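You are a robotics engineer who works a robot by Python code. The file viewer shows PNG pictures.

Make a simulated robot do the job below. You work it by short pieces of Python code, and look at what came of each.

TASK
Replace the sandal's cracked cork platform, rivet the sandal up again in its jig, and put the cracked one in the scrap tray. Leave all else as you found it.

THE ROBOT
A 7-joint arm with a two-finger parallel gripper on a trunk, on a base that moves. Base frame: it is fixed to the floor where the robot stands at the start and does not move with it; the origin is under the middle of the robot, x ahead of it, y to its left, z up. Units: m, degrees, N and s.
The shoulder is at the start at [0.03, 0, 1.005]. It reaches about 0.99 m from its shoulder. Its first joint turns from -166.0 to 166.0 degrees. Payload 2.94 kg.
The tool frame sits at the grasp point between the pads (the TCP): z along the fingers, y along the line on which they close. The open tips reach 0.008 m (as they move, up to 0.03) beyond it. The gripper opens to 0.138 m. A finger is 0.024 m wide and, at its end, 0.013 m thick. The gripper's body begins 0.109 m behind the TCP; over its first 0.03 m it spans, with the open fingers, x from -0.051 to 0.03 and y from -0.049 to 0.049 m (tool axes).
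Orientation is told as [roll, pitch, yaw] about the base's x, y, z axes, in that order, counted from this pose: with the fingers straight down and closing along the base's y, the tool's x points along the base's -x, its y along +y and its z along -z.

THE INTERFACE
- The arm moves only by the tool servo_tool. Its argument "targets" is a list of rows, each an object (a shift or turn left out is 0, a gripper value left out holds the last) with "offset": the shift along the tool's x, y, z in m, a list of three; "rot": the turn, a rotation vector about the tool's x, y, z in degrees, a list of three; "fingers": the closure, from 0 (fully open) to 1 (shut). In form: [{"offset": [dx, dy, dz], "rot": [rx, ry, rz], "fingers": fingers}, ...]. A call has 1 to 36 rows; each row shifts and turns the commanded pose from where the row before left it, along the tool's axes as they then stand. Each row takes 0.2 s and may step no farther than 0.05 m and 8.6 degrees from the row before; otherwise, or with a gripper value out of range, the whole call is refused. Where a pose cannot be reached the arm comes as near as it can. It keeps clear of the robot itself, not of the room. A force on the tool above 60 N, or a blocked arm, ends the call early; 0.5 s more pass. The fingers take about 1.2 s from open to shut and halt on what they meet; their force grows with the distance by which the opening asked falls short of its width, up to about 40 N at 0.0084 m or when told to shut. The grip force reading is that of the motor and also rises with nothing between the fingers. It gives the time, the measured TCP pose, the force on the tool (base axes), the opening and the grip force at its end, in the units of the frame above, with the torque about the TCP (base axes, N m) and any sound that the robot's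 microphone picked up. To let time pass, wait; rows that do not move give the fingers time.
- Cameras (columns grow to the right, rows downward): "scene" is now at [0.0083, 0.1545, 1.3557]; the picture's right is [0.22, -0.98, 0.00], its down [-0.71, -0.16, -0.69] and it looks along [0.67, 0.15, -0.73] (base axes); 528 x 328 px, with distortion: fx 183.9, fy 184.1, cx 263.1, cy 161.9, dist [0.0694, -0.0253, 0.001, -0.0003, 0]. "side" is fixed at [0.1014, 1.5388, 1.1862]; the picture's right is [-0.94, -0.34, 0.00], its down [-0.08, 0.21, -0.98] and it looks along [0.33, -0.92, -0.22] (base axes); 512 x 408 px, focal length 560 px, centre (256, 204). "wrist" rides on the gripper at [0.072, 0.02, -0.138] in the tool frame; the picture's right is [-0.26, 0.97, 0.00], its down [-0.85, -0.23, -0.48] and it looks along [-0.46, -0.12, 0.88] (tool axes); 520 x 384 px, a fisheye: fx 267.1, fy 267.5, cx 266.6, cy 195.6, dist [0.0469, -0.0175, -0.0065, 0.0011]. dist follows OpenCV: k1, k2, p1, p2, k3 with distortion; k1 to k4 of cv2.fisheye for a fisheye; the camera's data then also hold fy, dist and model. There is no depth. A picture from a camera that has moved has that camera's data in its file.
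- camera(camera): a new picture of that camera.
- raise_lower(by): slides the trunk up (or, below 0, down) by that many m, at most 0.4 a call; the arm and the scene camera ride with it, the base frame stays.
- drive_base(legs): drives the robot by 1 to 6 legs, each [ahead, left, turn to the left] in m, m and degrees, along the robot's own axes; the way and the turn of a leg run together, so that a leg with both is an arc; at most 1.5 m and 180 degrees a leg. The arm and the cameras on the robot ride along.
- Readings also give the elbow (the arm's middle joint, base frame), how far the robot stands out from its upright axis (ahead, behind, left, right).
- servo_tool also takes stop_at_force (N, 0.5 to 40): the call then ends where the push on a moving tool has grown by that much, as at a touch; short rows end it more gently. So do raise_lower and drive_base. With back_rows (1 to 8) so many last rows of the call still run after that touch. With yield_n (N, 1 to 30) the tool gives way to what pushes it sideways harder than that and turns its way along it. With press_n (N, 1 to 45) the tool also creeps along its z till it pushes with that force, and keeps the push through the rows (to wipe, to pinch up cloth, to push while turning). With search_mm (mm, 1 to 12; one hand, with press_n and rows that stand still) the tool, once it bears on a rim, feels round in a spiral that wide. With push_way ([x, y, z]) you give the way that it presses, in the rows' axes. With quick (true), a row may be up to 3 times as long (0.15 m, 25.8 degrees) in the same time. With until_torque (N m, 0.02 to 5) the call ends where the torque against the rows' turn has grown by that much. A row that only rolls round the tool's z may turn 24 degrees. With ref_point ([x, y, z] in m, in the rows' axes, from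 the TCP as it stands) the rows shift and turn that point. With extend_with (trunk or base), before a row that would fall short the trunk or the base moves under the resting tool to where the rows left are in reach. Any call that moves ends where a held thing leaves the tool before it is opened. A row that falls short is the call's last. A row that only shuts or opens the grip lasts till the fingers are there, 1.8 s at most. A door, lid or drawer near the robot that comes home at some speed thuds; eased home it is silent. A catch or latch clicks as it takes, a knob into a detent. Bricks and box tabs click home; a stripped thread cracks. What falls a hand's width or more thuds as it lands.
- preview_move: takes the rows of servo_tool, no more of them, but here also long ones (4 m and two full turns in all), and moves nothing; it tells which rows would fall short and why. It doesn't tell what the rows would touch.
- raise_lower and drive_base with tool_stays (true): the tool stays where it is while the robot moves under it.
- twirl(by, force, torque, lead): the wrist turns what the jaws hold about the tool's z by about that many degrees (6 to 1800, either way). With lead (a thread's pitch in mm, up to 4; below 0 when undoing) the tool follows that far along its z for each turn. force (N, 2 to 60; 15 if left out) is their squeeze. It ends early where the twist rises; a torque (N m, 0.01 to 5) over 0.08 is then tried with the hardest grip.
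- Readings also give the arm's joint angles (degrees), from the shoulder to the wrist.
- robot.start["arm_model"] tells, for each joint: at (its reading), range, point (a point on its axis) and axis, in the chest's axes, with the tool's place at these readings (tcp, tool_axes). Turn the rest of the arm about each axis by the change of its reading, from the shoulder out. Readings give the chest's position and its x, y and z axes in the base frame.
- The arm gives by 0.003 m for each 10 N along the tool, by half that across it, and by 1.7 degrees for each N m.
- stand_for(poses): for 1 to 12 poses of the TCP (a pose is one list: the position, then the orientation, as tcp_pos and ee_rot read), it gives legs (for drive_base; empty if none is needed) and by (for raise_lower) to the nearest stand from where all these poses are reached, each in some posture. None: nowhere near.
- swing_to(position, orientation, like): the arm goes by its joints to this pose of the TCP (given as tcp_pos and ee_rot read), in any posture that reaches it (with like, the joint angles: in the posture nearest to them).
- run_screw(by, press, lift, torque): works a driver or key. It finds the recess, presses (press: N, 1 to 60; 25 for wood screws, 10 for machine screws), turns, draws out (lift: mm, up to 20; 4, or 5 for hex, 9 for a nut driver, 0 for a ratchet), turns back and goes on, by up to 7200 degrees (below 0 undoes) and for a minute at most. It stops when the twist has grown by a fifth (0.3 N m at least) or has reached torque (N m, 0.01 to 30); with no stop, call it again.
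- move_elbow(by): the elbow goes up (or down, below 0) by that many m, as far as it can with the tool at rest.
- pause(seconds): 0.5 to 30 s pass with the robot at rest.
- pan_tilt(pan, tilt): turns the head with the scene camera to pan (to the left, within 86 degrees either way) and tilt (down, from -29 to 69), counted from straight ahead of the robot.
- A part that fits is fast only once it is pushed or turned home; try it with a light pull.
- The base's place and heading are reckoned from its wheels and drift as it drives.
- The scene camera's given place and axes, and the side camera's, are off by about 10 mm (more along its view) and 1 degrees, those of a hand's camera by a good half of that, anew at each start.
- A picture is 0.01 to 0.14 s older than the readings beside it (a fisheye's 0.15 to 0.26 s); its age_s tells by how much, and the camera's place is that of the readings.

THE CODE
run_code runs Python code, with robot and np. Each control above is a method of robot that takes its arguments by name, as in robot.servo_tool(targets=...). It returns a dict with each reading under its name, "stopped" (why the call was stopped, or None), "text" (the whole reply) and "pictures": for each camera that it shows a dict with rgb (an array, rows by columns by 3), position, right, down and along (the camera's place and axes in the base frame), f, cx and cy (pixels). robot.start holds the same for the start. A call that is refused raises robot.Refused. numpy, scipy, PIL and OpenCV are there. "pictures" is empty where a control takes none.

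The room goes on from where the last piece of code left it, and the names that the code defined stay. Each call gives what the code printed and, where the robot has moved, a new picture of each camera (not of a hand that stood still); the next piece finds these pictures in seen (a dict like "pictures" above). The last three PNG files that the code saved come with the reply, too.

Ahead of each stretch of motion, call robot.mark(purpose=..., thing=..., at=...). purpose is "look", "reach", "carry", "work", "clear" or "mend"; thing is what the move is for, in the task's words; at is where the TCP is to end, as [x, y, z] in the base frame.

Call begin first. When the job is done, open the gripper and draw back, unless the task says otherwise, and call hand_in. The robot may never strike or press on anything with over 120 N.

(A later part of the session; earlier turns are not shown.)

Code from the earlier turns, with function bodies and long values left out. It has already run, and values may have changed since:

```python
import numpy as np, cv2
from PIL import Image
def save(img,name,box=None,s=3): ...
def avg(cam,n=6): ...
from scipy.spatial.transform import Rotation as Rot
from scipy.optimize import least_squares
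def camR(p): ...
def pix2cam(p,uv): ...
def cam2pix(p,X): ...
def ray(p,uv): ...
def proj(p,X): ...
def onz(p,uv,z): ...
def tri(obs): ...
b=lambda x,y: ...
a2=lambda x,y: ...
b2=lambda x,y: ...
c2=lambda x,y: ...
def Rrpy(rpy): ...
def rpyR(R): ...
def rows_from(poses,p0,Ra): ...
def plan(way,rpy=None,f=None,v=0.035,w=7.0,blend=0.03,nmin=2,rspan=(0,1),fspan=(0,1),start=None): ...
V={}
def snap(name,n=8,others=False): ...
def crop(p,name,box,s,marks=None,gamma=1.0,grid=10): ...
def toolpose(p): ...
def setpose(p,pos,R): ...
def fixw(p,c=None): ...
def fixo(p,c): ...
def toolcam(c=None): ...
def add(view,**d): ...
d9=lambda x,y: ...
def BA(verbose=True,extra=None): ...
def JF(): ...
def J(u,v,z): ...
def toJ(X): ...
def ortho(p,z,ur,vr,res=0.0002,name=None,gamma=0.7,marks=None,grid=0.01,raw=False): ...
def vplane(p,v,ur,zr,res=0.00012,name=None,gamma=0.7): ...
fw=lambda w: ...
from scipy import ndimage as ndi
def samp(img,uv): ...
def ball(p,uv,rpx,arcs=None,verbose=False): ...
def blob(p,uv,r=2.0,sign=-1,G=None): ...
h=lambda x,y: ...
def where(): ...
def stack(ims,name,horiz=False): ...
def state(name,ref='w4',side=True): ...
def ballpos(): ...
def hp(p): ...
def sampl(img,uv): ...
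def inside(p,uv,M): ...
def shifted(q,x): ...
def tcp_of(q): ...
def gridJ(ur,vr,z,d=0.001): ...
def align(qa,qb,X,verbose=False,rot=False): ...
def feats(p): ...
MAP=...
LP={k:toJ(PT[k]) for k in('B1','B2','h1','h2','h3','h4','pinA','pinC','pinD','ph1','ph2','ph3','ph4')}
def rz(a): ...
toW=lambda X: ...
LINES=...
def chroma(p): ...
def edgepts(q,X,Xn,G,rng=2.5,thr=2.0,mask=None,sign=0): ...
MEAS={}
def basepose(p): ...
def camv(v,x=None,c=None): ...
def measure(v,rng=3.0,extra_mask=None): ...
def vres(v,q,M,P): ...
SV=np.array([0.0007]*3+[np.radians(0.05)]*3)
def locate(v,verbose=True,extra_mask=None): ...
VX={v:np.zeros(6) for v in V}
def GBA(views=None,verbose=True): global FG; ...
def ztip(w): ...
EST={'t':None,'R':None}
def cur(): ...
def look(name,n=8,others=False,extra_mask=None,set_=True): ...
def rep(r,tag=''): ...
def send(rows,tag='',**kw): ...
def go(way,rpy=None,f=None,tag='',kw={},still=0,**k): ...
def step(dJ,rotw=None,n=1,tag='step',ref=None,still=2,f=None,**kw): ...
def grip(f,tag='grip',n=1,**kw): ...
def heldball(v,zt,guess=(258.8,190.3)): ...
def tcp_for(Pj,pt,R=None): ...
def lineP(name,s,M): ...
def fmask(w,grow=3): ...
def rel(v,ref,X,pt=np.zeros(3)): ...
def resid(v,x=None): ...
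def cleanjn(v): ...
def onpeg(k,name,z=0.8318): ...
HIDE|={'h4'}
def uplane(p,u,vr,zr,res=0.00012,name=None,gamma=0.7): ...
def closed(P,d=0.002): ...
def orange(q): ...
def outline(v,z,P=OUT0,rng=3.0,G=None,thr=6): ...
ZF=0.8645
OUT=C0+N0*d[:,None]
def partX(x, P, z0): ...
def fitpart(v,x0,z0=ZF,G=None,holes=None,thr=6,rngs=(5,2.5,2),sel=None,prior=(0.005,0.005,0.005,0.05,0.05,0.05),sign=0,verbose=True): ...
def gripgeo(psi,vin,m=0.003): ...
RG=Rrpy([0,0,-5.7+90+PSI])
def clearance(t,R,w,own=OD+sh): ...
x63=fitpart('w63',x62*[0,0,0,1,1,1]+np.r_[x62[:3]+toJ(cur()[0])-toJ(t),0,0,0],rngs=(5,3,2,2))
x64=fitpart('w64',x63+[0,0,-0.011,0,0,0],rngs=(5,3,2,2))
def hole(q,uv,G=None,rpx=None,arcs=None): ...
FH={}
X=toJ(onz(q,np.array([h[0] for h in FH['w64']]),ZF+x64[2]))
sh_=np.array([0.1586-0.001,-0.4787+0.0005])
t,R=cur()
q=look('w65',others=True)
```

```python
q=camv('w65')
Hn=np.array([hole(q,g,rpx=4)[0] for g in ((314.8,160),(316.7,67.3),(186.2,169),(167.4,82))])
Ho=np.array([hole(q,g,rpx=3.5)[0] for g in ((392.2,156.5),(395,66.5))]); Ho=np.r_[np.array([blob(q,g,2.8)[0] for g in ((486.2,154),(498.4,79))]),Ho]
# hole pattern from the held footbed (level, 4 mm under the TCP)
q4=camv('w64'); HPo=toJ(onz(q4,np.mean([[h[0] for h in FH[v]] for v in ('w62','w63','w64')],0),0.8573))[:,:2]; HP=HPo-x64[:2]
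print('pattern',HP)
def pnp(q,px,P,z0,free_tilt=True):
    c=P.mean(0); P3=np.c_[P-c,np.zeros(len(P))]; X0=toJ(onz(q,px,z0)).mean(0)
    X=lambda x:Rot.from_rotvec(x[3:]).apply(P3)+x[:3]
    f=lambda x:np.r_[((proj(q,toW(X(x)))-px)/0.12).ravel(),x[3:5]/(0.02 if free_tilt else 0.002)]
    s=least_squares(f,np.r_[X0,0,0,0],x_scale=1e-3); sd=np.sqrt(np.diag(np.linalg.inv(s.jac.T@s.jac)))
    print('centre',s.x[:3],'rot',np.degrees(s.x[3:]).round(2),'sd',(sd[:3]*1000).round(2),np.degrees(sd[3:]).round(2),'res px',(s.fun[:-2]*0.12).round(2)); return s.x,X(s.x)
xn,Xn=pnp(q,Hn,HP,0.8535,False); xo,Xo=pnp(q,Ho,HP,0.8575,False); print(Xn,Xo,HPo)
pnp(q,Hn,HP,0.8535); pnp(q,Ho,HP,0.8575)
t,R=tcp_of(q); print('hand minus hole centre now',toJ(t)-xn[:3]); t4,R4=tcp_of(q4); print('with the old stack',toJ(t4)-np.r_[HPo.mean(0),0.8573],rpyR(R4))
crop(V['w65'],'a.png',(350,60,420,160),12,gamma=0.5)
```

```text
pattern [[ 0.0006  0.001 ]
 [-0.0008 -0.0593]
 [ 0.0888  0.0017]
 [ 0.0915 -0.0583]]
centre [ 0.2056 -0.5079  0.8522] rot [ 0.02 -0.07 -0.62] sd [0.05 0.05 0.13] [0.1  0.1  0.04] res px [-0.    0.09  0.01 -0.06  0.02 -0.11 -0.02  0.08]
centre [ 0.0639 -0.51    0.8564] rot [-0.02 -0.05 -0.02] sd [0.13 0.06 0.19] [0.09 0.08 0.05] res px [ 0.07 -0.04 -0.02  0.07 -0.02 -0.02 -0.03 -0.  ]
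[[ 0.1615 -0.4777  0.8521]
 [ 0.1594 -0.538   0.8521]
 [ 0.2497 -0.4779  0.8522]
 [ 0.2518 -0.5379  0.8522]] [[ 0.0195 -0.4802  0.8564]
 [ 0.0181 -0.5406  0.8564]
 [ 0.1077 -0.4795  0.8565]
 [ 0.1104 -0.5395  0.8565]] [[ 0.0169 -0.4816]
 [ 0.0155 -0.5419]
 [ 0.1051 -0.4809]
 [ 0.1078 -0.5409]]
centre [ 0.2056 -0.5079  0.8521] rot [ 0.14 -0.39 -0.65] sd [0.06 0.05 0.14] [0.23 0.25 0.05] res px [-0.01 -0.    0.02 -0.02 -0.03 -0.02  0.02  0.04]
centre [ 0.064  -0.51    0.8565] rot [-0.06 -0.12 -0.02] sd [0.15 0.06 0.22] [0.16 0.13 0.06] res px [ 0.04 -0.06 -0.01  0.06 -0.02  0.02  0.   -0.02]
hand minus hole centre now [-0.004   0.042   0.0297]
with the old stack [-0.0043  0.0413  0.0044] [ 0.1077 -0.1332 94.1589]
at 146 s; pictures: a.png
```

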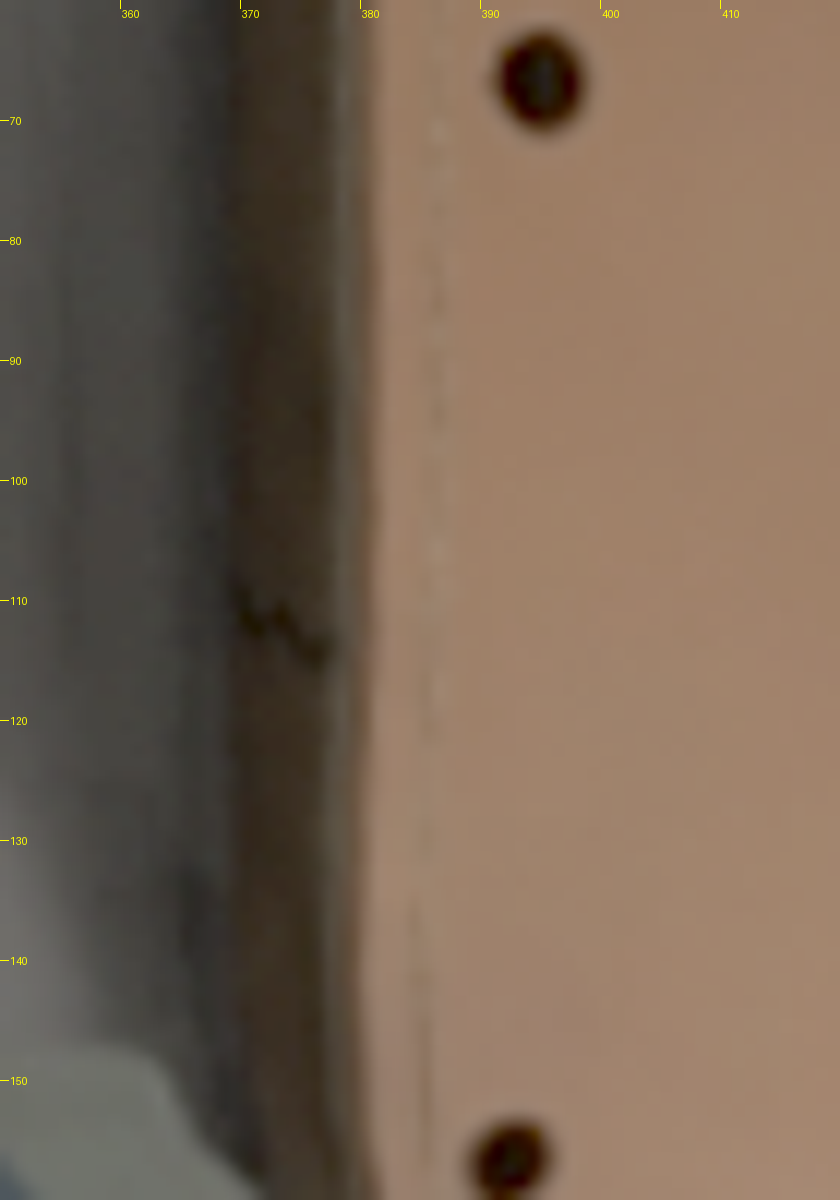

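```python
t,R=cur(); Rn=Rot.from_euler('z',-0.9,degrees=True).as_matrix()@R
r=go([t+JF()@[0.0002,-0.0006,-0.0225]],Rn,tag='down',v=0.014,kw=dict(stop_at_force=4))
if not r['stopped']:
    r=send([{'fingers':fw(0.106)},{'fingers':fw(0.096)},{}],'grip new platform')
    robot.mark(purpose='carry',thing='new cork platform',at=[float(x) for x in J(0.040,0.012,0.867)])
    r=step([0,0,0.025],n=3,tag='lift',still=3)
    q=look('w66',others=True)
    crop(V['w66'],'a.png',(0,0,520,384),2.5,gamma=0.8,grid=20)
    crop(V['w66']['D'],'c.png',(280,150,400,210),10,gamma=0.7,grid=0)
```

```text
down t 147.0 read J [ 0.1965 -0.4685  0.8609] [-0.1, 0.3, 93.7] F [ 0.4 -0.3 -0.2] M [ 0.    0.   -0.02] w 0.1153 gf 0.2   trunk 1.0044
grip new platform t 148.4 read J [ 0.1991 -0.4682  0.861 ] [-0.1, 0.3, 93.7] F(mean) [ 0.2 -0.2  0.5] M [-0.    0.01 -0.02] w 0.1051 gf 32.0   trunk 1.0044
lift t 149.7 read J [ 0.1969 -0.4686  0.8848] [-0.1, 0.3, 93.7] F(mean) [ 0.1  0.3 -0.8] M [ 0.05 -0.02  0.04] w 0.1051 gf 31.6   trunk 1.0044
w66 TCP J [ 0.1957 -0.4687  0.8849] rpy [-0.13  0.2  93.64] corr [-1.2 -0.2  0.1] sd [0.47 0.65 0.43] chi 0.71 {'ml': 8, 'mn': 16} []
   off dead reckoning (mm) [-6.21 -2.23  0.55] [ 0.16  0.05 -0.06]
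at 150 s; pictures: scene, wrist, side, a.png, c.png
```

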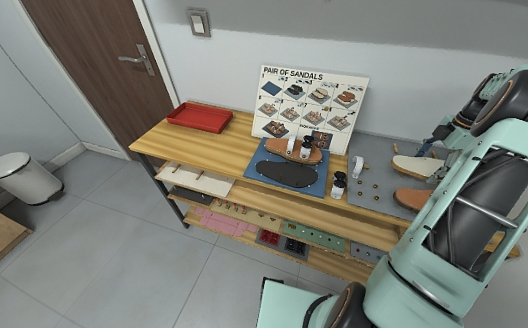

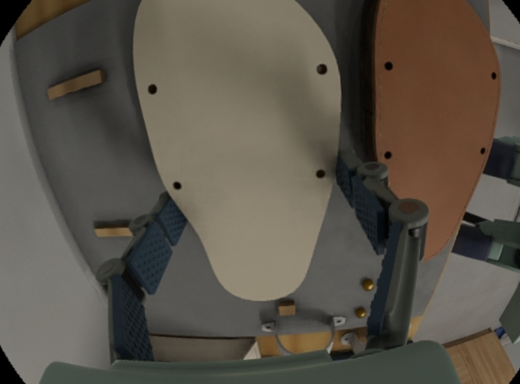

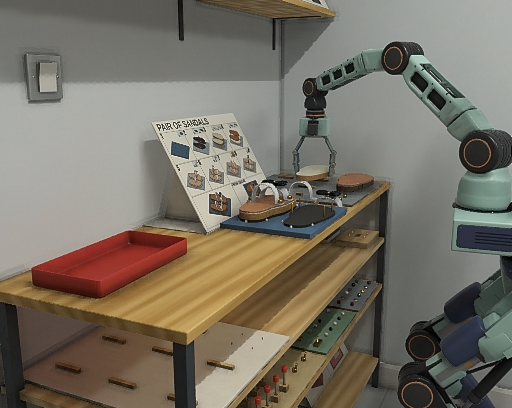

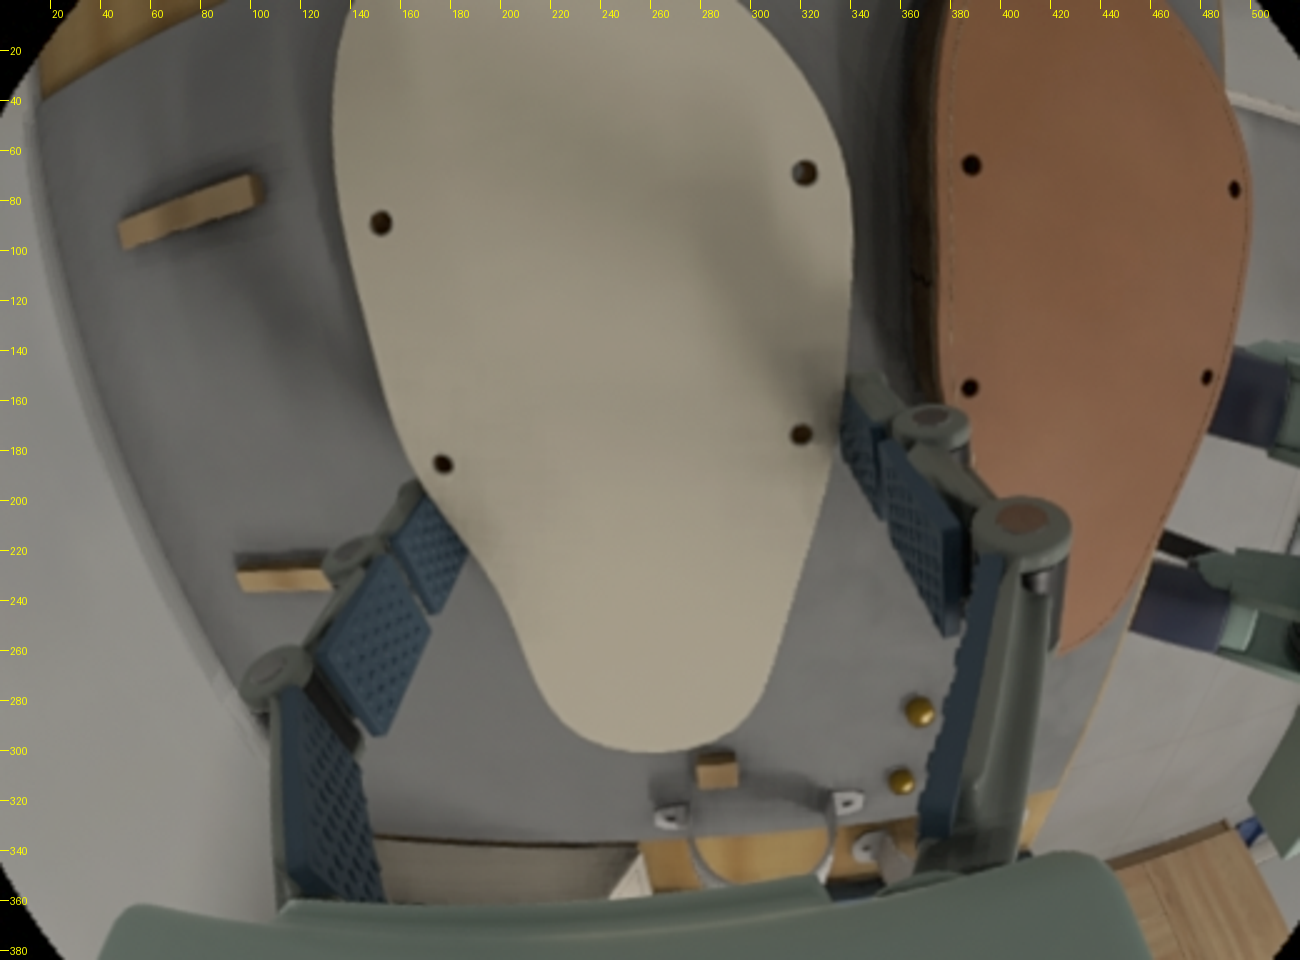

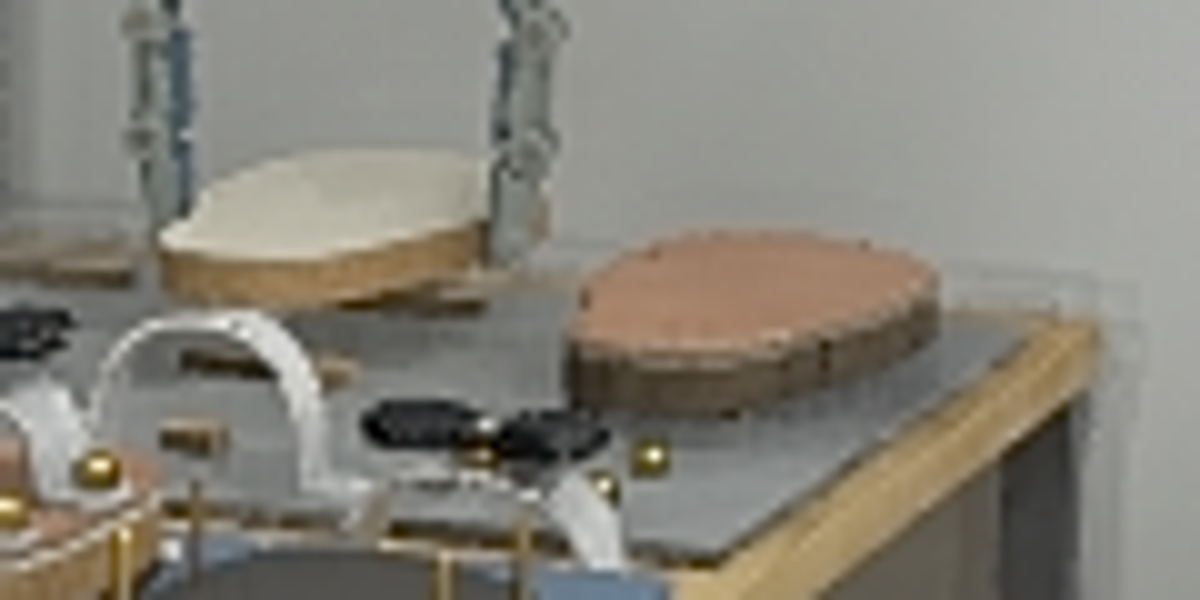

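```python
def inhand(v,guess,rpx=4.5,G=None):
    q=camv(v); px=np.array([hole(q,g,G=G,rpx=rpx)[0] for g in guess]); tc=toolcam(); c=HP.mean(0); P3=np.c_[HP-c,np.zeros(4)]; R0_=RG.T@JF()
    X=lambda x:Rot.from_rotvec(x[3:]).apply(P3)@R0_.T+x[:3]
    s=least_squares(lambda x:((proj(tc,X(x))-px)/0.1).ravel(),[0.04,0,0.006,0,0,0],x_scale=1e-3); sd=np.sqrt(np.diag(np.linalg.inv(s.jac.T@s.jac)))
    print(v,'holes centre in tool',s.x[:3],'rot (J axes at RG)',np.degrees(s.x[3:]).round(2),'sd',(sd[:3]*1000).round(2),np.degrees(sd[3:]).round(2),'res',(s.fun*0.1).round(2)); return X(s.x),px
HT,px66=inhand('w66',((320.5,173.5),(322,69),(177.2,185.4),(152.3,89)))
HT61,_=inhand('w61',((321.5,175),(322.5,68),(175.5,187.3),(149.3,89.5)))
t,R=tcp_of(camv('w61')); print('holes in w61',toJ(t+HT61@R.T))
rows_=[]
for v,z in (('w60',0.8645),('w60',0.871),('w55',0.8645),('w55',0.871)):
    rows_.append([ortho(camv(v),z,(p[0]-0.008,p[0]+0.008),(p[1]-0.008,p[1]+0.008),res=0.00005,grid=0.002,gamma=0.7) for p in HP])
W=Image.new('RGB',(4*322,4*322))
for i,rw in enumerate(rows_):
    for j,im in enumerate(rw): W.paste(im,(j*322,i*322))
W.save('a.png')
```

```text
w66 holes centre in tool [0.041  0.0029 0.0078] rot (J axes at RG) [ 0.16 -0.16  0.  ] sd [0.04 0.04 0.09] [0.15 0.17 0.04] res [-0.03  0.01  0.01 -0.02  0.02  0.02  0.   -0.01]
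w61 holes centre in tool [0.0414 0.0029 0.0046] rot (J axes at RG) [-0.21 -0.58  0.05] sd [0.04 0.04 0.09] [0.14 0.16 0.04] res [ 0.02  0.01 -0.03  0.03  0.04  0.01 -0.03 -0.04]
holes in w61 [[-0.0009  0.0006  0.8749]
 [-0.0025 -0.0597  0.8747]
 [ 0.0873  0.0011  0.876 ]
 [ 0.0898 -0.0589  0.8759]]
at 150 s; pictures: a.png
```

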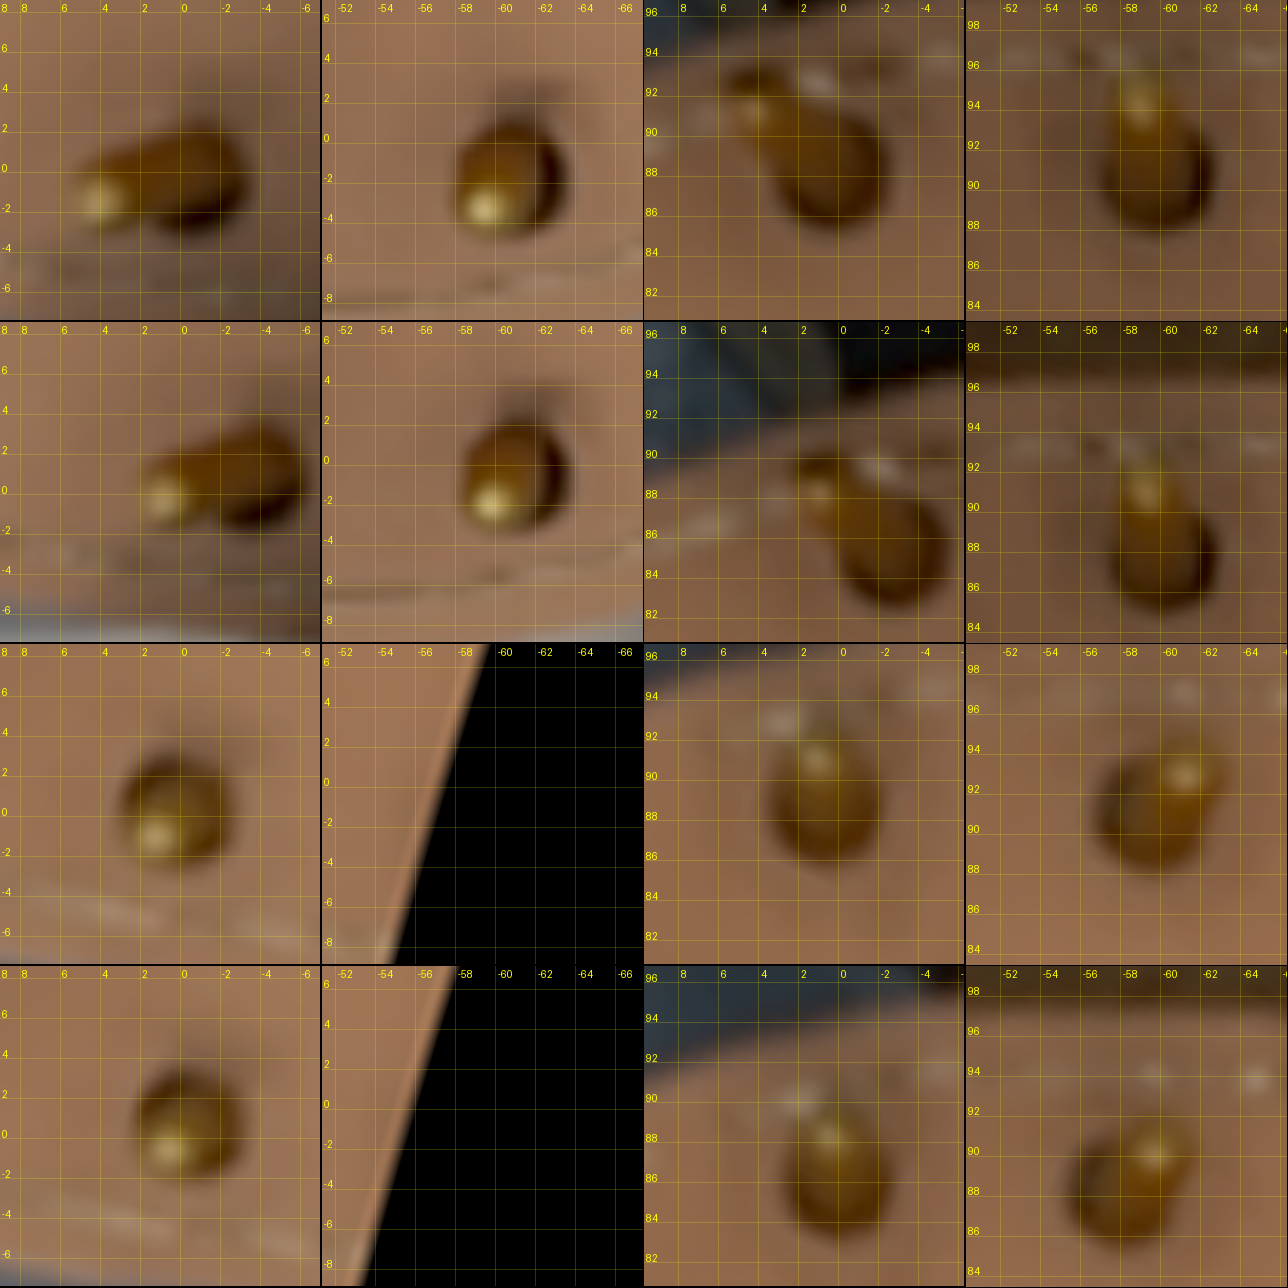

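```python
t,R=cur()
Rt=Rot.from_rotvec(JF()@np.radians([-0.1,0.1,0])).as_matrix()@RG
r=go([t+[0,0,0.037],J(0.060,-0.22,0.922),J(0.042,-0.135,0.917)],Rt,tag='carry new platform',blend=0.03,v=0.035,still=3)
def partmask(X,grow=4):
    M=np.zeros((384,520),np.uint8); cv2.fillPoly(M,[proj(toolcam(),X).round().astype(np.int32)],1); return cv2.dilate(M,np.ones((2*grow+1,)*2,np.uint8))>0
def outline_tool(H):
    c=HP.mean(0); A=np.c_[HP-c,np.ones(4)]; B=np.linalg.lstsq(A,H,rcond=None)[0]; return np.c_[OUT-c,np.ones(len(OUT))]@B
PM=partmask(outline_tool(HT),2)
q=look('w67',others=True,extra_mask=PM)
POST=np.array([(-0.0006,0.0004),(-0.0020,-0.0598),(0.0879,0.0008),(0.0903,-0.0593)])
crop(V['w67'],'a.png',(100,200,420,384),4.5,gamma=0.6,grid=20,marks=np.r_[proj(q,toW(np.c_[POST,[0.871]*4])),proj(q,toW(np.c_[POST,[0.842]*4]))])
crop(V['w67'],'b.png',(0,0,520,384),2,gamma=0.8,grid=0)
```

```text
carry new platform t 153.2 read J [ 0.0438 -0.1325  0.918 ] [0.3, 0.0, 94.0] F(mean) [-0.4  0.1 -0.7] M [ 0.02 -0.02  0.  ] w 0.1051 gf 32.3   trunk 1.0044
w67 TCP J [ 0.0439 -0.1319  0.9186] rpy [ 0.36 -0.01 94.06] corr [-0.2  0.3  0.4] sd [0.2  0.42 0.35] chi 0.62 {'jl': 20, 'jn': 10} ['B1', 'pinD']
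   off dead reckoning (mm) [1.9  3.05 1.62] [ 0.08  0.25 -0.24]
at 153 s; pictures: scene, wrist, side, a.png, b.png
```

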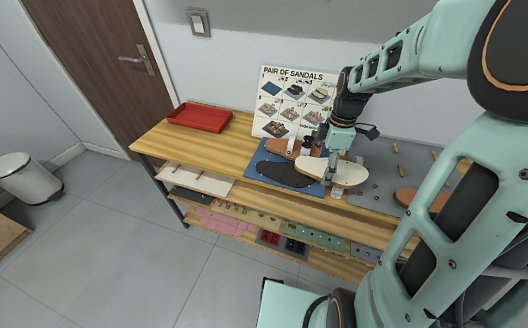

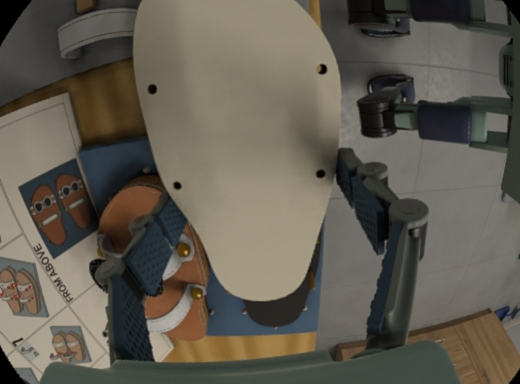

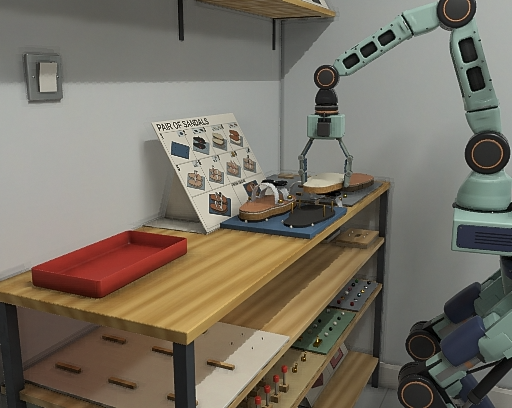

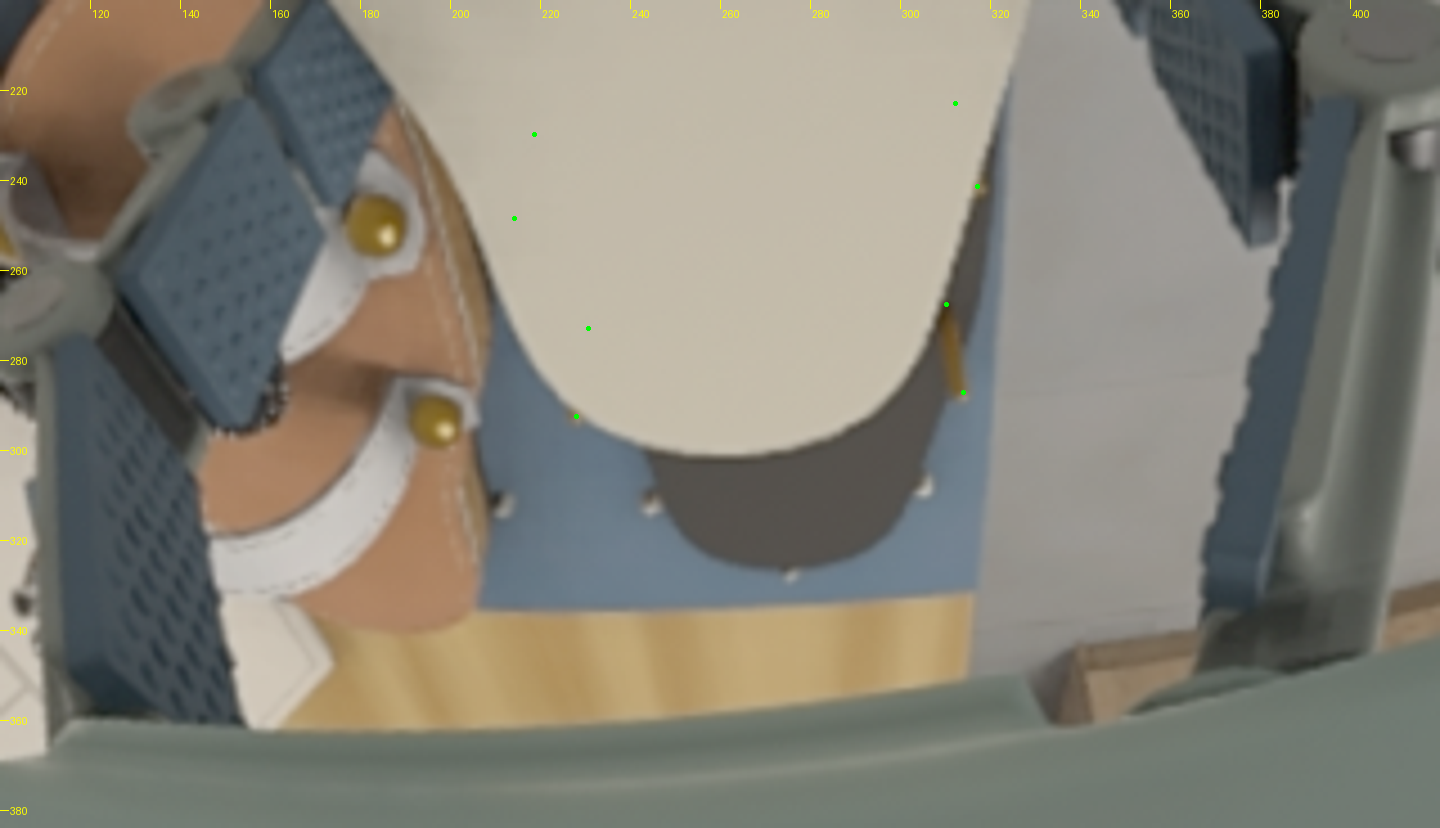

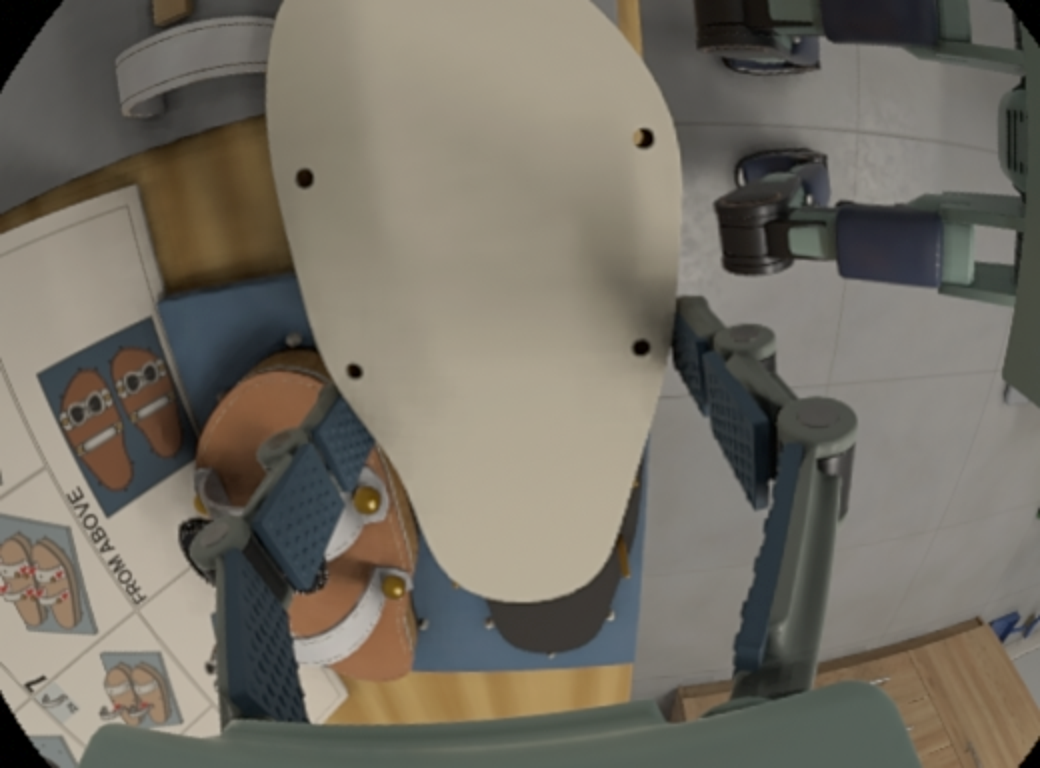

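```python
def measure(v,rng=3.0,extra_mask=None):
    q=camv(v); cJ=toJ(q['position']); m={'L':{},'P':{}}; M=fmask(q['r']['grip_width'],5); M3=fmask(q['r']['grip_width'],3)
    if extra_mask is not None: M=M|extra_mask; M3=M3|extra_mask
    for nm,(sr,okf) in LINES.items():
        if not okf(cJ): continue
        s=np.arange(*sr,0.006); ok,uv,n=edgepts(q,toW(lineP(nm,s,MAP)),toW(lineP(nm,s+0.001,MAP)),chroma(V[v]),rng,thr=8,mask=M)
        if ok.sum()>=4: m['L'][nm]=(s[ok],uv[ok],n[ok])
    for k,X in LP.items():
        if k in HIDE: continue
        uv=proj(q,toW(X)); dist=np.linalg.norm(toW(X)[0]-q['position'])
        if k[0] in 'BK':
            rp=0.0064/dist*267; A=np.arange(0,360,6); ring=uv+(rp+1)*np.c_[np.cos(np.radians(A)),np.sin(np.radians(A))]; vis=inside(q,ring,M3)
            if vis.mean()<0.5: continue
            try: c,r=ball(q,uv[0],rp,arcs=[(a-1,a+1) for a in A[vis]])
            except Exception: continue
            if abs(r-rp)<0.7 and np.linalg.norm(c-uv[0])<rng+1: m['P'][k]=c
        elif inside(q,uv,M)[0]:
            if k.startswith('pin'):
                I=V[v]['rgb'].astype(float); c,amp,sg=blob(q,uv[0],r=0.0035/dist*267,sign=1,G=I[...,1]); good=amp>25 and k!='pinC'
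            else:
                try: c,r,e=hole(q,uv[0],rpx=0.0026/dist*267); good=e<0.25 and abs(r-0.0029/dist*267)<0.8
                except Exception: good=False
            if good and np.linalg.norm(c-uv[0])<rng+1: m['P'][k]=c
    MEAS[v]=m; return m
locate('w67',extra_mask=PM); q=camv('w67'); EST['t'],EST['R']=tcp_of(q)
ims=[vplane(q,POST[i,1],(POST[i,0]-0.01,POST[i,0]+0.01),(0.838,0.878),res=0.00005) for i in (0,1,2)]; stack(ims,'a.png',True)
Y=V['w67']['rgb'].astype(float); Y=Y[...,0]-Y[...,2]
for z in (0.852,0.856,0.860,0.864,0.868):
    us=np.arange(-0.0042,0.0036,0.0001); s=samp(Y,proj(q,toW(np.c_[us,np.full(len(us),POST[0,1]),np.full(len(us),z)]))); w_=np.clip(s-0.5*s.max(),0,None); print(z,'R1 u',(w_*us).sum()/w_.sum(),'width',(w_>0).sum()*0.1)
HT,_=inhand('w67',px66)
```

```text
w67 TCP J [ 0.0439 -0.1314  0.9183] rpy [ 0.36 -0.   94.06] corr [-0.3  0.8  0.1] sd [0.19 0.38 0.33] chi 0.41 {'jl': 20, 'jn': 11} ['B1', 'B2', 'pinD']
0.852 R1 u -0.00010531874484956456 width 4.800000000000001
0.856 R1 u 0.00016057389140283193 width 4.6000000000000005
0.86 R1 u 0.0003873069822087813 width 4.3
0.864 R1 u 0.0005193618132546642 width 4.1000000000000005
0.868 R1 u 0.0004400813164596548 width 4.2
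w67 holes centre in tool [0.041  0.0028 0.0078] rot (J axes at RG) [ 0.15 -0.07  0.03] sd [0.04 0.04 0.09] [0.15 0.16 0.04] res [-0.07  0.    0.06 -0.06 -0.04  0.    0.05  0.07]
at 153 s; pictures: a.png
```

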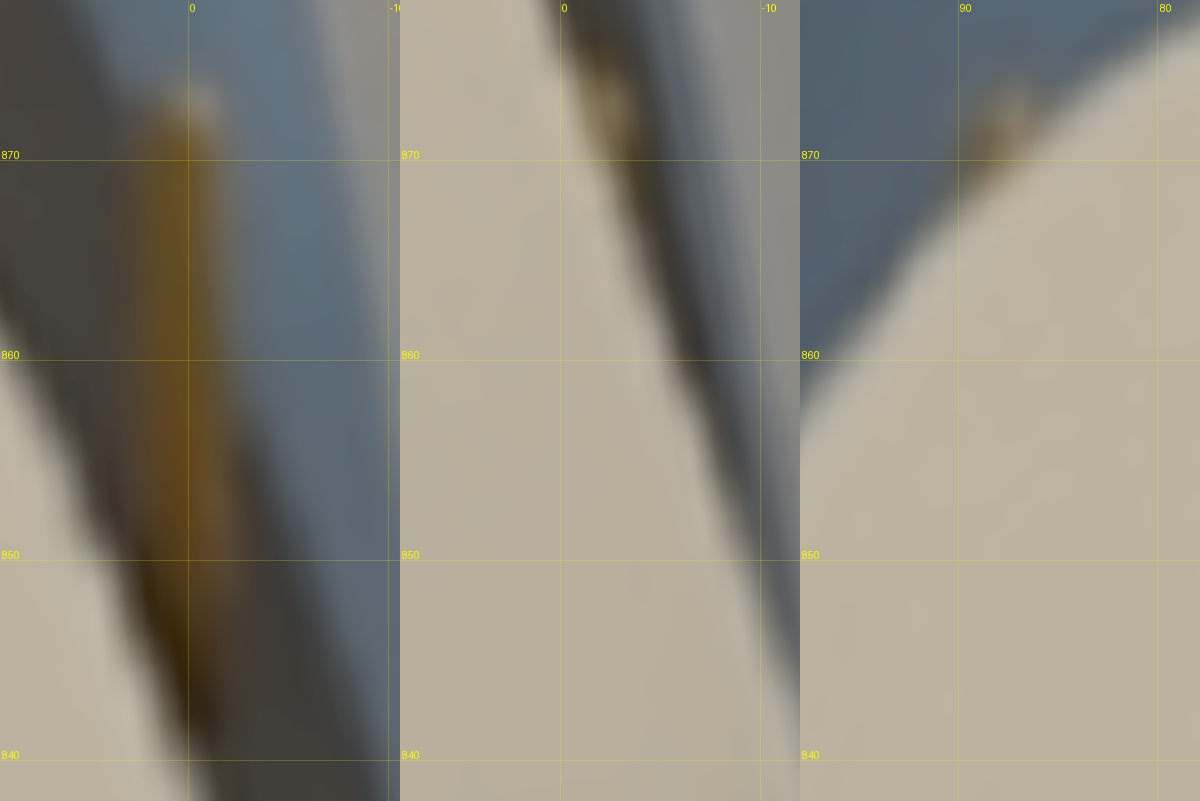

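```python
POST=np.array([(-0.0002,0.0003),(-0.0016,-0.0598),(0.0883,0.0007),(0.0908,-0.0593)])
def aim(H,P,z):
    X=toW(np.c_[P,np.full(len(P),z)]); Rr,_=Rot.align_vectors(X-X.mean(0),H-H.mean(0)); R=Rr.as_matrix(); return X.mean(0)-R@H.mean(0),R
def misfit(H,P=None):
    P=POST if P is None else P; t,R=cur(); X=toJ(t+H@R.T); print('holes minus posts (mm)',((X[:,:2]-P)*1000).round(2).tolist(),'z',X[:,2].round(4)); return X
tg,Rt=aim(HT,POST,0.8935); print(toJ(tg),rpyR(Rt))
r=go([tg+JF()@[0,-0.02,0.012],tg+[0,0,0.010],tg],Rt,tag='hover over posts',blend=0.012,v=0.03,still=3)
q=look('w68',others=True,extra_mask=PM)
HT,_=inhand('w68',px66); X=misfit(HT)
crop(V['w68'],'a.png',(0,0,400,330),3,gamma=0.7,grid=20)
crop(V['w68']['D'],'c.png',(270,180,350,235),14,gamma=0.6,grid=0)
```

```text
[0.0402 0.0114 0.9012] [ 0.0893  0.132  94.0577]
hover over posts t 155.3 read J [0.0419 0.0082 0.9017] [-0.2, 0.1, 94.5] F(mean) [ 0.  -0.3 -1.2] M [ 0.01 -0.01  0.04] w 0.1051 gf 31.7   trunk 1.0045
w68 TCP J [0.041  0.0086 0.902 ] rpy [-0.01 -0.08 94.48] corr [-0.4 -0.2  0.2] sd [0.15 0.52 0.34] chi 0.76 {'jl': 10, 'jn': 13} ['B2']
   off dead reckoning (mm) [ 0.82 -2.82  0.82] [ 0.22 -0.08  0.43]
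w68 holes centre in tool [0.041  0.0029 0.0078] rot (J axes at RG) [ 0.16 -0.19 -0.02] sd [0.04 0.04 0.09] [0.15 0.17 0.04] res [-0.04  0.01  0.02 -0.03  0.02  0.02  0.01 -0.  ]
holes minus posts (mm) [[1.12, -2.98], [1.23, -3.23], [0.81, -2.4], [1.16, -2.41]] z [0.8942 0.8939 0.8944 0.8942]
at 155 s; pictures: scene, wrist, side, a.png, c.png
```

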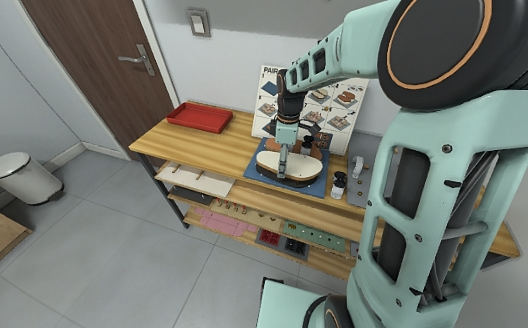

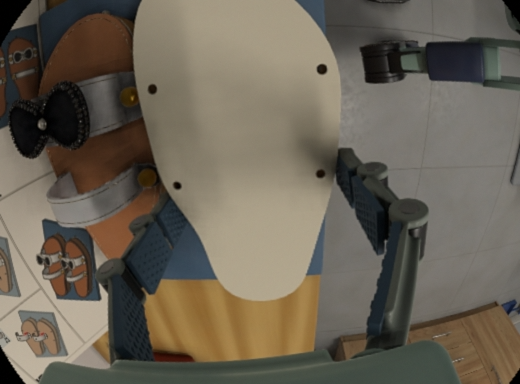

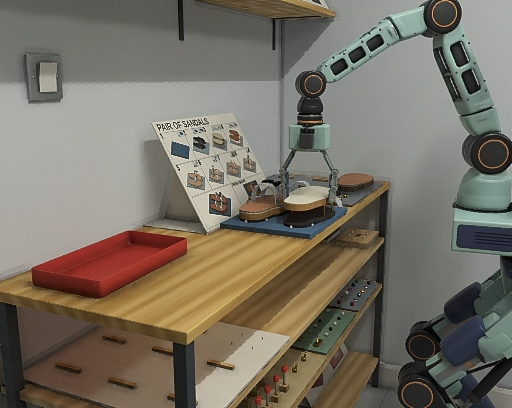

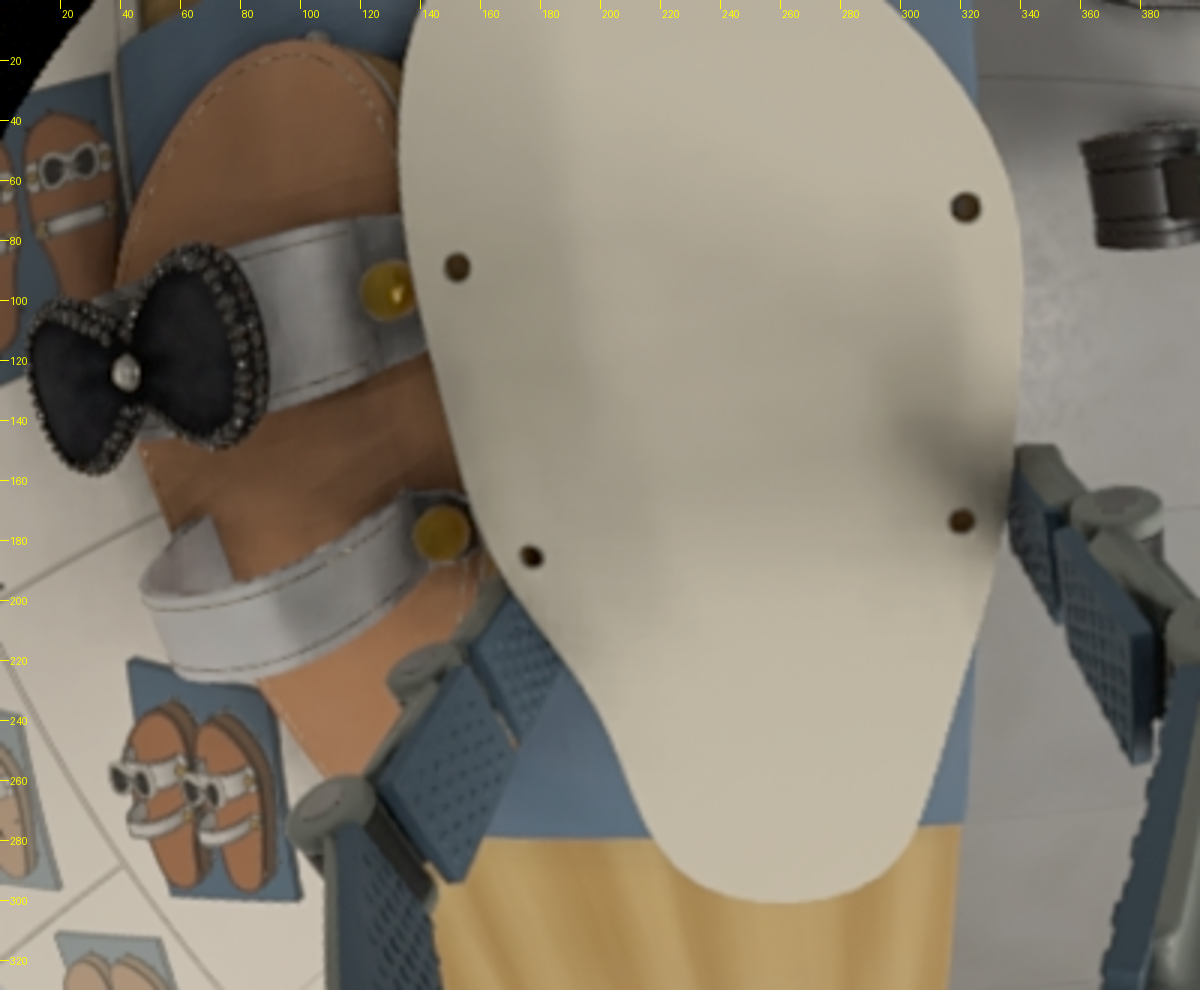

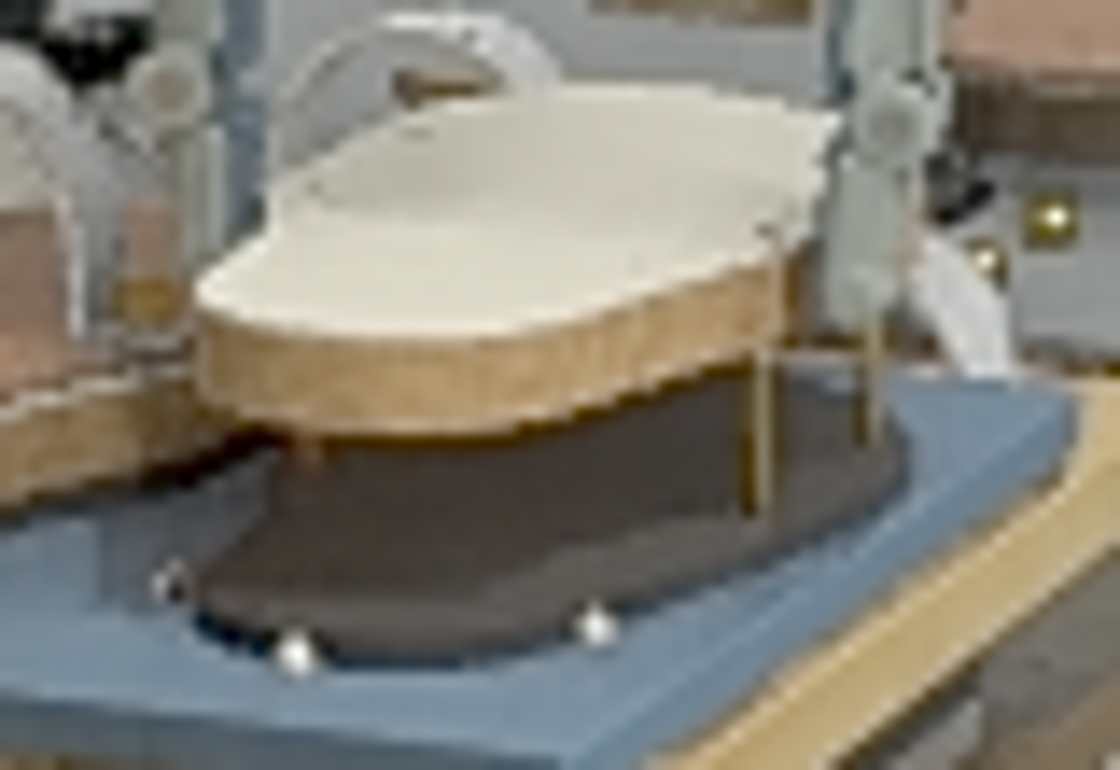

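```python
def ball2(p,uv,rpx,arcs=None):
    I=p['rgb'].astype(float)+3; pp=dict(p); B=255*I[...,2]/I.sum(2)*2.0; pp['rgb']=np.dstack([B,B,B]); return ball(pp,uv,rpx,arcs)
def relocate(v,extra):
    MEAS[v]['P'].update(extra)
    s=least_squares(lambda x:np.r_[vres(v,camv(v,x*SV),MAP,LP),x],VX.get(v,np.zeros(6))/SV,loss='soft_l1',f_scale=1.0); VX[v]=s.x*SV; t,R=tcp_of(camv(v)); sd=np.sqrt(np.diag(np.linalg.inv(s.jac.T@s.jac)))*SV
    print(v,'TCP J',toJ(t),'rpy',rpyR(R).round(2),'sd',(sd[:3]*1000).round(2),'chi',np.sqrt(2*s.cost/len(s.fun)).round(2)); return t,R
for v,mk in (('w60',None),('w61',None),('w62',PM),('w68',PM)):
    q=camv(v); M3=fmask(q['r']['grip_width'],3)|(mk if mk is not None else False); ex={}
    for k in ('B1','B2'):
        uv=proj(q,toW(LP[k])); rp=0.0064/np.linalg.norm(toW(LP[k])[0]-q['position'])*267; A=np.arange(0,360,6); vis=inside(q,uv+(rp+1)*np.c_[np.cos(np.radians(A)),np.sin(np.radians(A))],M3)
        c,r_=ball2(q,uv[0],rp,[(a-1,a+1) for a in A[vis]]); ex[k]=c; print(v,k,'vis',vis.mean().round(2),'pred',uv[0].round(2),round(rp,2),'meas',c.round(2),round(r_,2),'old',MEAS[v]['P'].get(k))
    t,R=relocate(v,ex)
EST['t'],EST['R']=t,R; X=misfit(HT)
```

```text
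w60 B1 vis 1.0 pred [122.72 197.44] 9.66 meas [122.92 197.32] 9.55 old [123.127  197.4204]
w60 B2 vis 1.0 pred [ 98.65 102.83] 10.5 meas [ 98.13 102.88] 10.73 old [ 98.4797 102.8146]
w60 TCP J [0.039  0.0115 0.8684] rpy [-0.09 -0.26 94.15] sd [0.11 0.15 0.2 ] chi 0.57
w61 B1 vis 1.0 pred [130.43 188.  ] 9.2 meas [130.5  187.97] 9.04 old [130.5917 188.1834]
w61 B2 vis 1.0 pred [109.18  98.17] 9.91 meas [108.66  98.21] 9.86 old [109.0541  98.0975]
w61 TCP J [0.0391 0.0121 0.8801] rpy [-0.21 -0.28 94.11] sd [0.11 0.13 0.2 ] chi 0.62
w62 B1 vis 1.0 pred [143.96 171.46] 8.25 meas [143.99 172.53] 7.62 old None
w62 B2 vis 0.85 pred [127.6   91.38] 8.74 meas [126.45  92.25] 8.05 old None
w62 TCP J [0.0378 0.0118 0.9063] rpy [-0.12 -0.38 94.14] sd [0.15 0.16 0.3 ] chi 0.96
w68 B1 vis 1.0 pred [146.45 177.81] 8.41 meas [146.99 178.16] 7.92 old None
w68 B2 vis 0.73 pred [129.96  96.32] 8.98 meas [129.66  96.98] 8.25 old [129.6715  96.9938]
w68 TCP J [0.0411 0.0082 0.9024] rpy [-0.   -0.1  94.48] sd [0.13 0.17 0.27] chi 0.77
holes minus posts (mm) [[1.23, -3.38], [1.34, -3.63], [0.92, -2.8], [1.26, -2.81]] z [0.8945 0.8942 0.8948 0.8945]
at 155 s; pictures: none, as the robot has not moved
```

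```python
def look2(name,mask=None,others=False):
    q=look(name,others=others,extra_mask=mask); M3=fmask(q['r']['grip_width'],3)|(mask if mask is not None else False); ex={}
    for k in ('B1','B2'):
        uv=proj(q,toW(LP[k])); rp=0.0064/np.linalg.norm(toW(LP[k])[0]-q['position'])*267; A=np.arange(0,360,6); vis=inside(q,uv+(rp+1)*np.c_[np.cos(np.radians(A)),np.sin(np.radians(A))],M3)
        if vis.mean()>0.55 and k not in MEAS[name]['P']:
            try:
                c,r_=ball2(q,uv[0],rp,[(a-1,a+1) for a in A[vis]])
                if abs(r_-rp)<1.0 and np.linalg.norm(c-uv[0])<3: ex[k]=c
            except Exception: pass
    if ex: EST['t'],EST['R']=relocate(name,ex)
    return camv(name)
t,R=cur(); tg,Rt=aim(HT,POST,0.8925); d=(tg-t)@JF(); rv=Rot.from_matrix(Rt@R.T).as_rotvec(degrees=True)@JF(); print(d,rv)
r=step([d[0]*0.8,d[1]*0.85,d[2]],rotw=rv*[0.5,0.5,0.7],n=2,tag='align',still=3,stop_at_force=2.5)
q=look2('w69',PM); X=misfit(HT)
```

```text
[-0.0009  0.0032 -0.0022] [-0.2569  0.1797 -0.3726]
align t 156.5 read J [0.0397 0.0111 0.9016] [-0.1, 0.0, 93.9] F(mean) [-0.   0.1 -0.6] M [ 0.03 -0.02 -0.01] w 0.1051 gf 32.1   trunk 1.0045
w69 TCP J [0.0397 0.0116 0.9004] rpy [-0.12  0.06 93.92] corr [-0.3 -0.3 -0.8] sd [0.14 0.24 0.3 ] chi 0.55 {'jl': 10, 'jn': 10} ['B2']
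   off dead reckoning (mm) [-0.74  0.69  0.21] [-0.03 -0.23 -0.3 ]
w69 TCP J [0.0397 0.0115 0.9005] rpy [-0.11  0.04 93.93] sd [0.13 0.14 0.25] chi 0.55
holes minus posts (mm) [[-0.27, 0.3], [-0.74, 0.06], [-0.57, 0.02], [-0.81, -0.02]] z [0.8925 0.8924 0.893  0.8929]
at 157 s; pictures: scene, wrist, side
```

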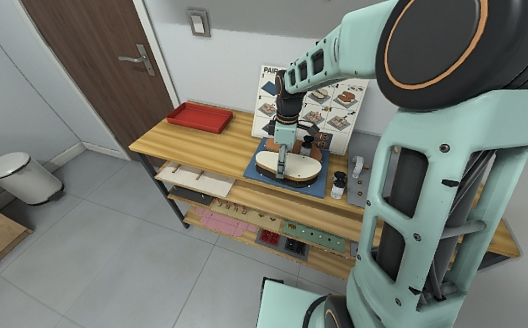

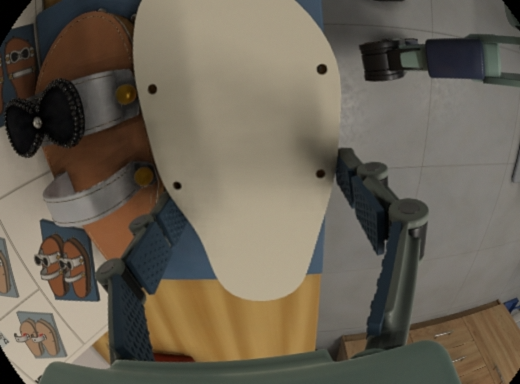

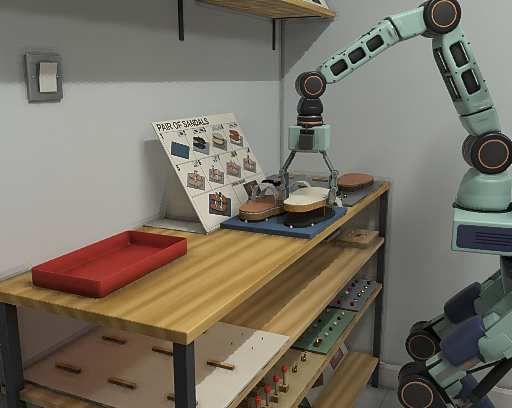

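```python
t,R=cur()
r=go([t+JF()@[0.0003,0,-0.002],t+JF()@[0.0004,0,-0.0355]],None,tag='down the posts',v=0.0045,blend=0.001,kw=dict(stop_at_force=3.5))
q=look2('w70',PM,others=True); X=misfit(HT)
crop(V['w70'],'a.png',(0,0,400,330),3,gamma=0.7,grid=20)
crop(V['w70']['D'],'c.png',(270,180,350,235),14,gamma=0.6,grid=0)
```

```text
down the posts t 159.2 read J [0.0402 0.0114 0.8688] [-0.1, 0.1, 93.9] F [-0.6 -0.7 -0.4] M [-0.05 -0.    0.  ] w 0.1051 gf 31.9 STOP: stopped in row 10: the force on the tool changed by as much as was asked; the commanded pose now lies on the row's line, as far along as the tool got  trunk 1.0045
w70 TCP J [0.04   0.012  0.8681] rpy [-0.15  0.12 94.01] corr [-0.  -0.2 -0.6] sd [0.09 0.11 0.13] chi 0.31 {'jl': 21, 'jn': 19} ['B1', 'B2']
   off dead reckoning (mm) [-0.   -0.18 -0.56] [ 0.03 -0.   -0.01]
holes minus posts (mm) [[0.08, 0.71], [-0.31, 0.47], [-0.22, 0.56], [-0.38, 0.52]] z [0.8601 0.86   0.8606 0.8606]
at 159 s; pictures: scene, wrist, side, a.png, c.png
```

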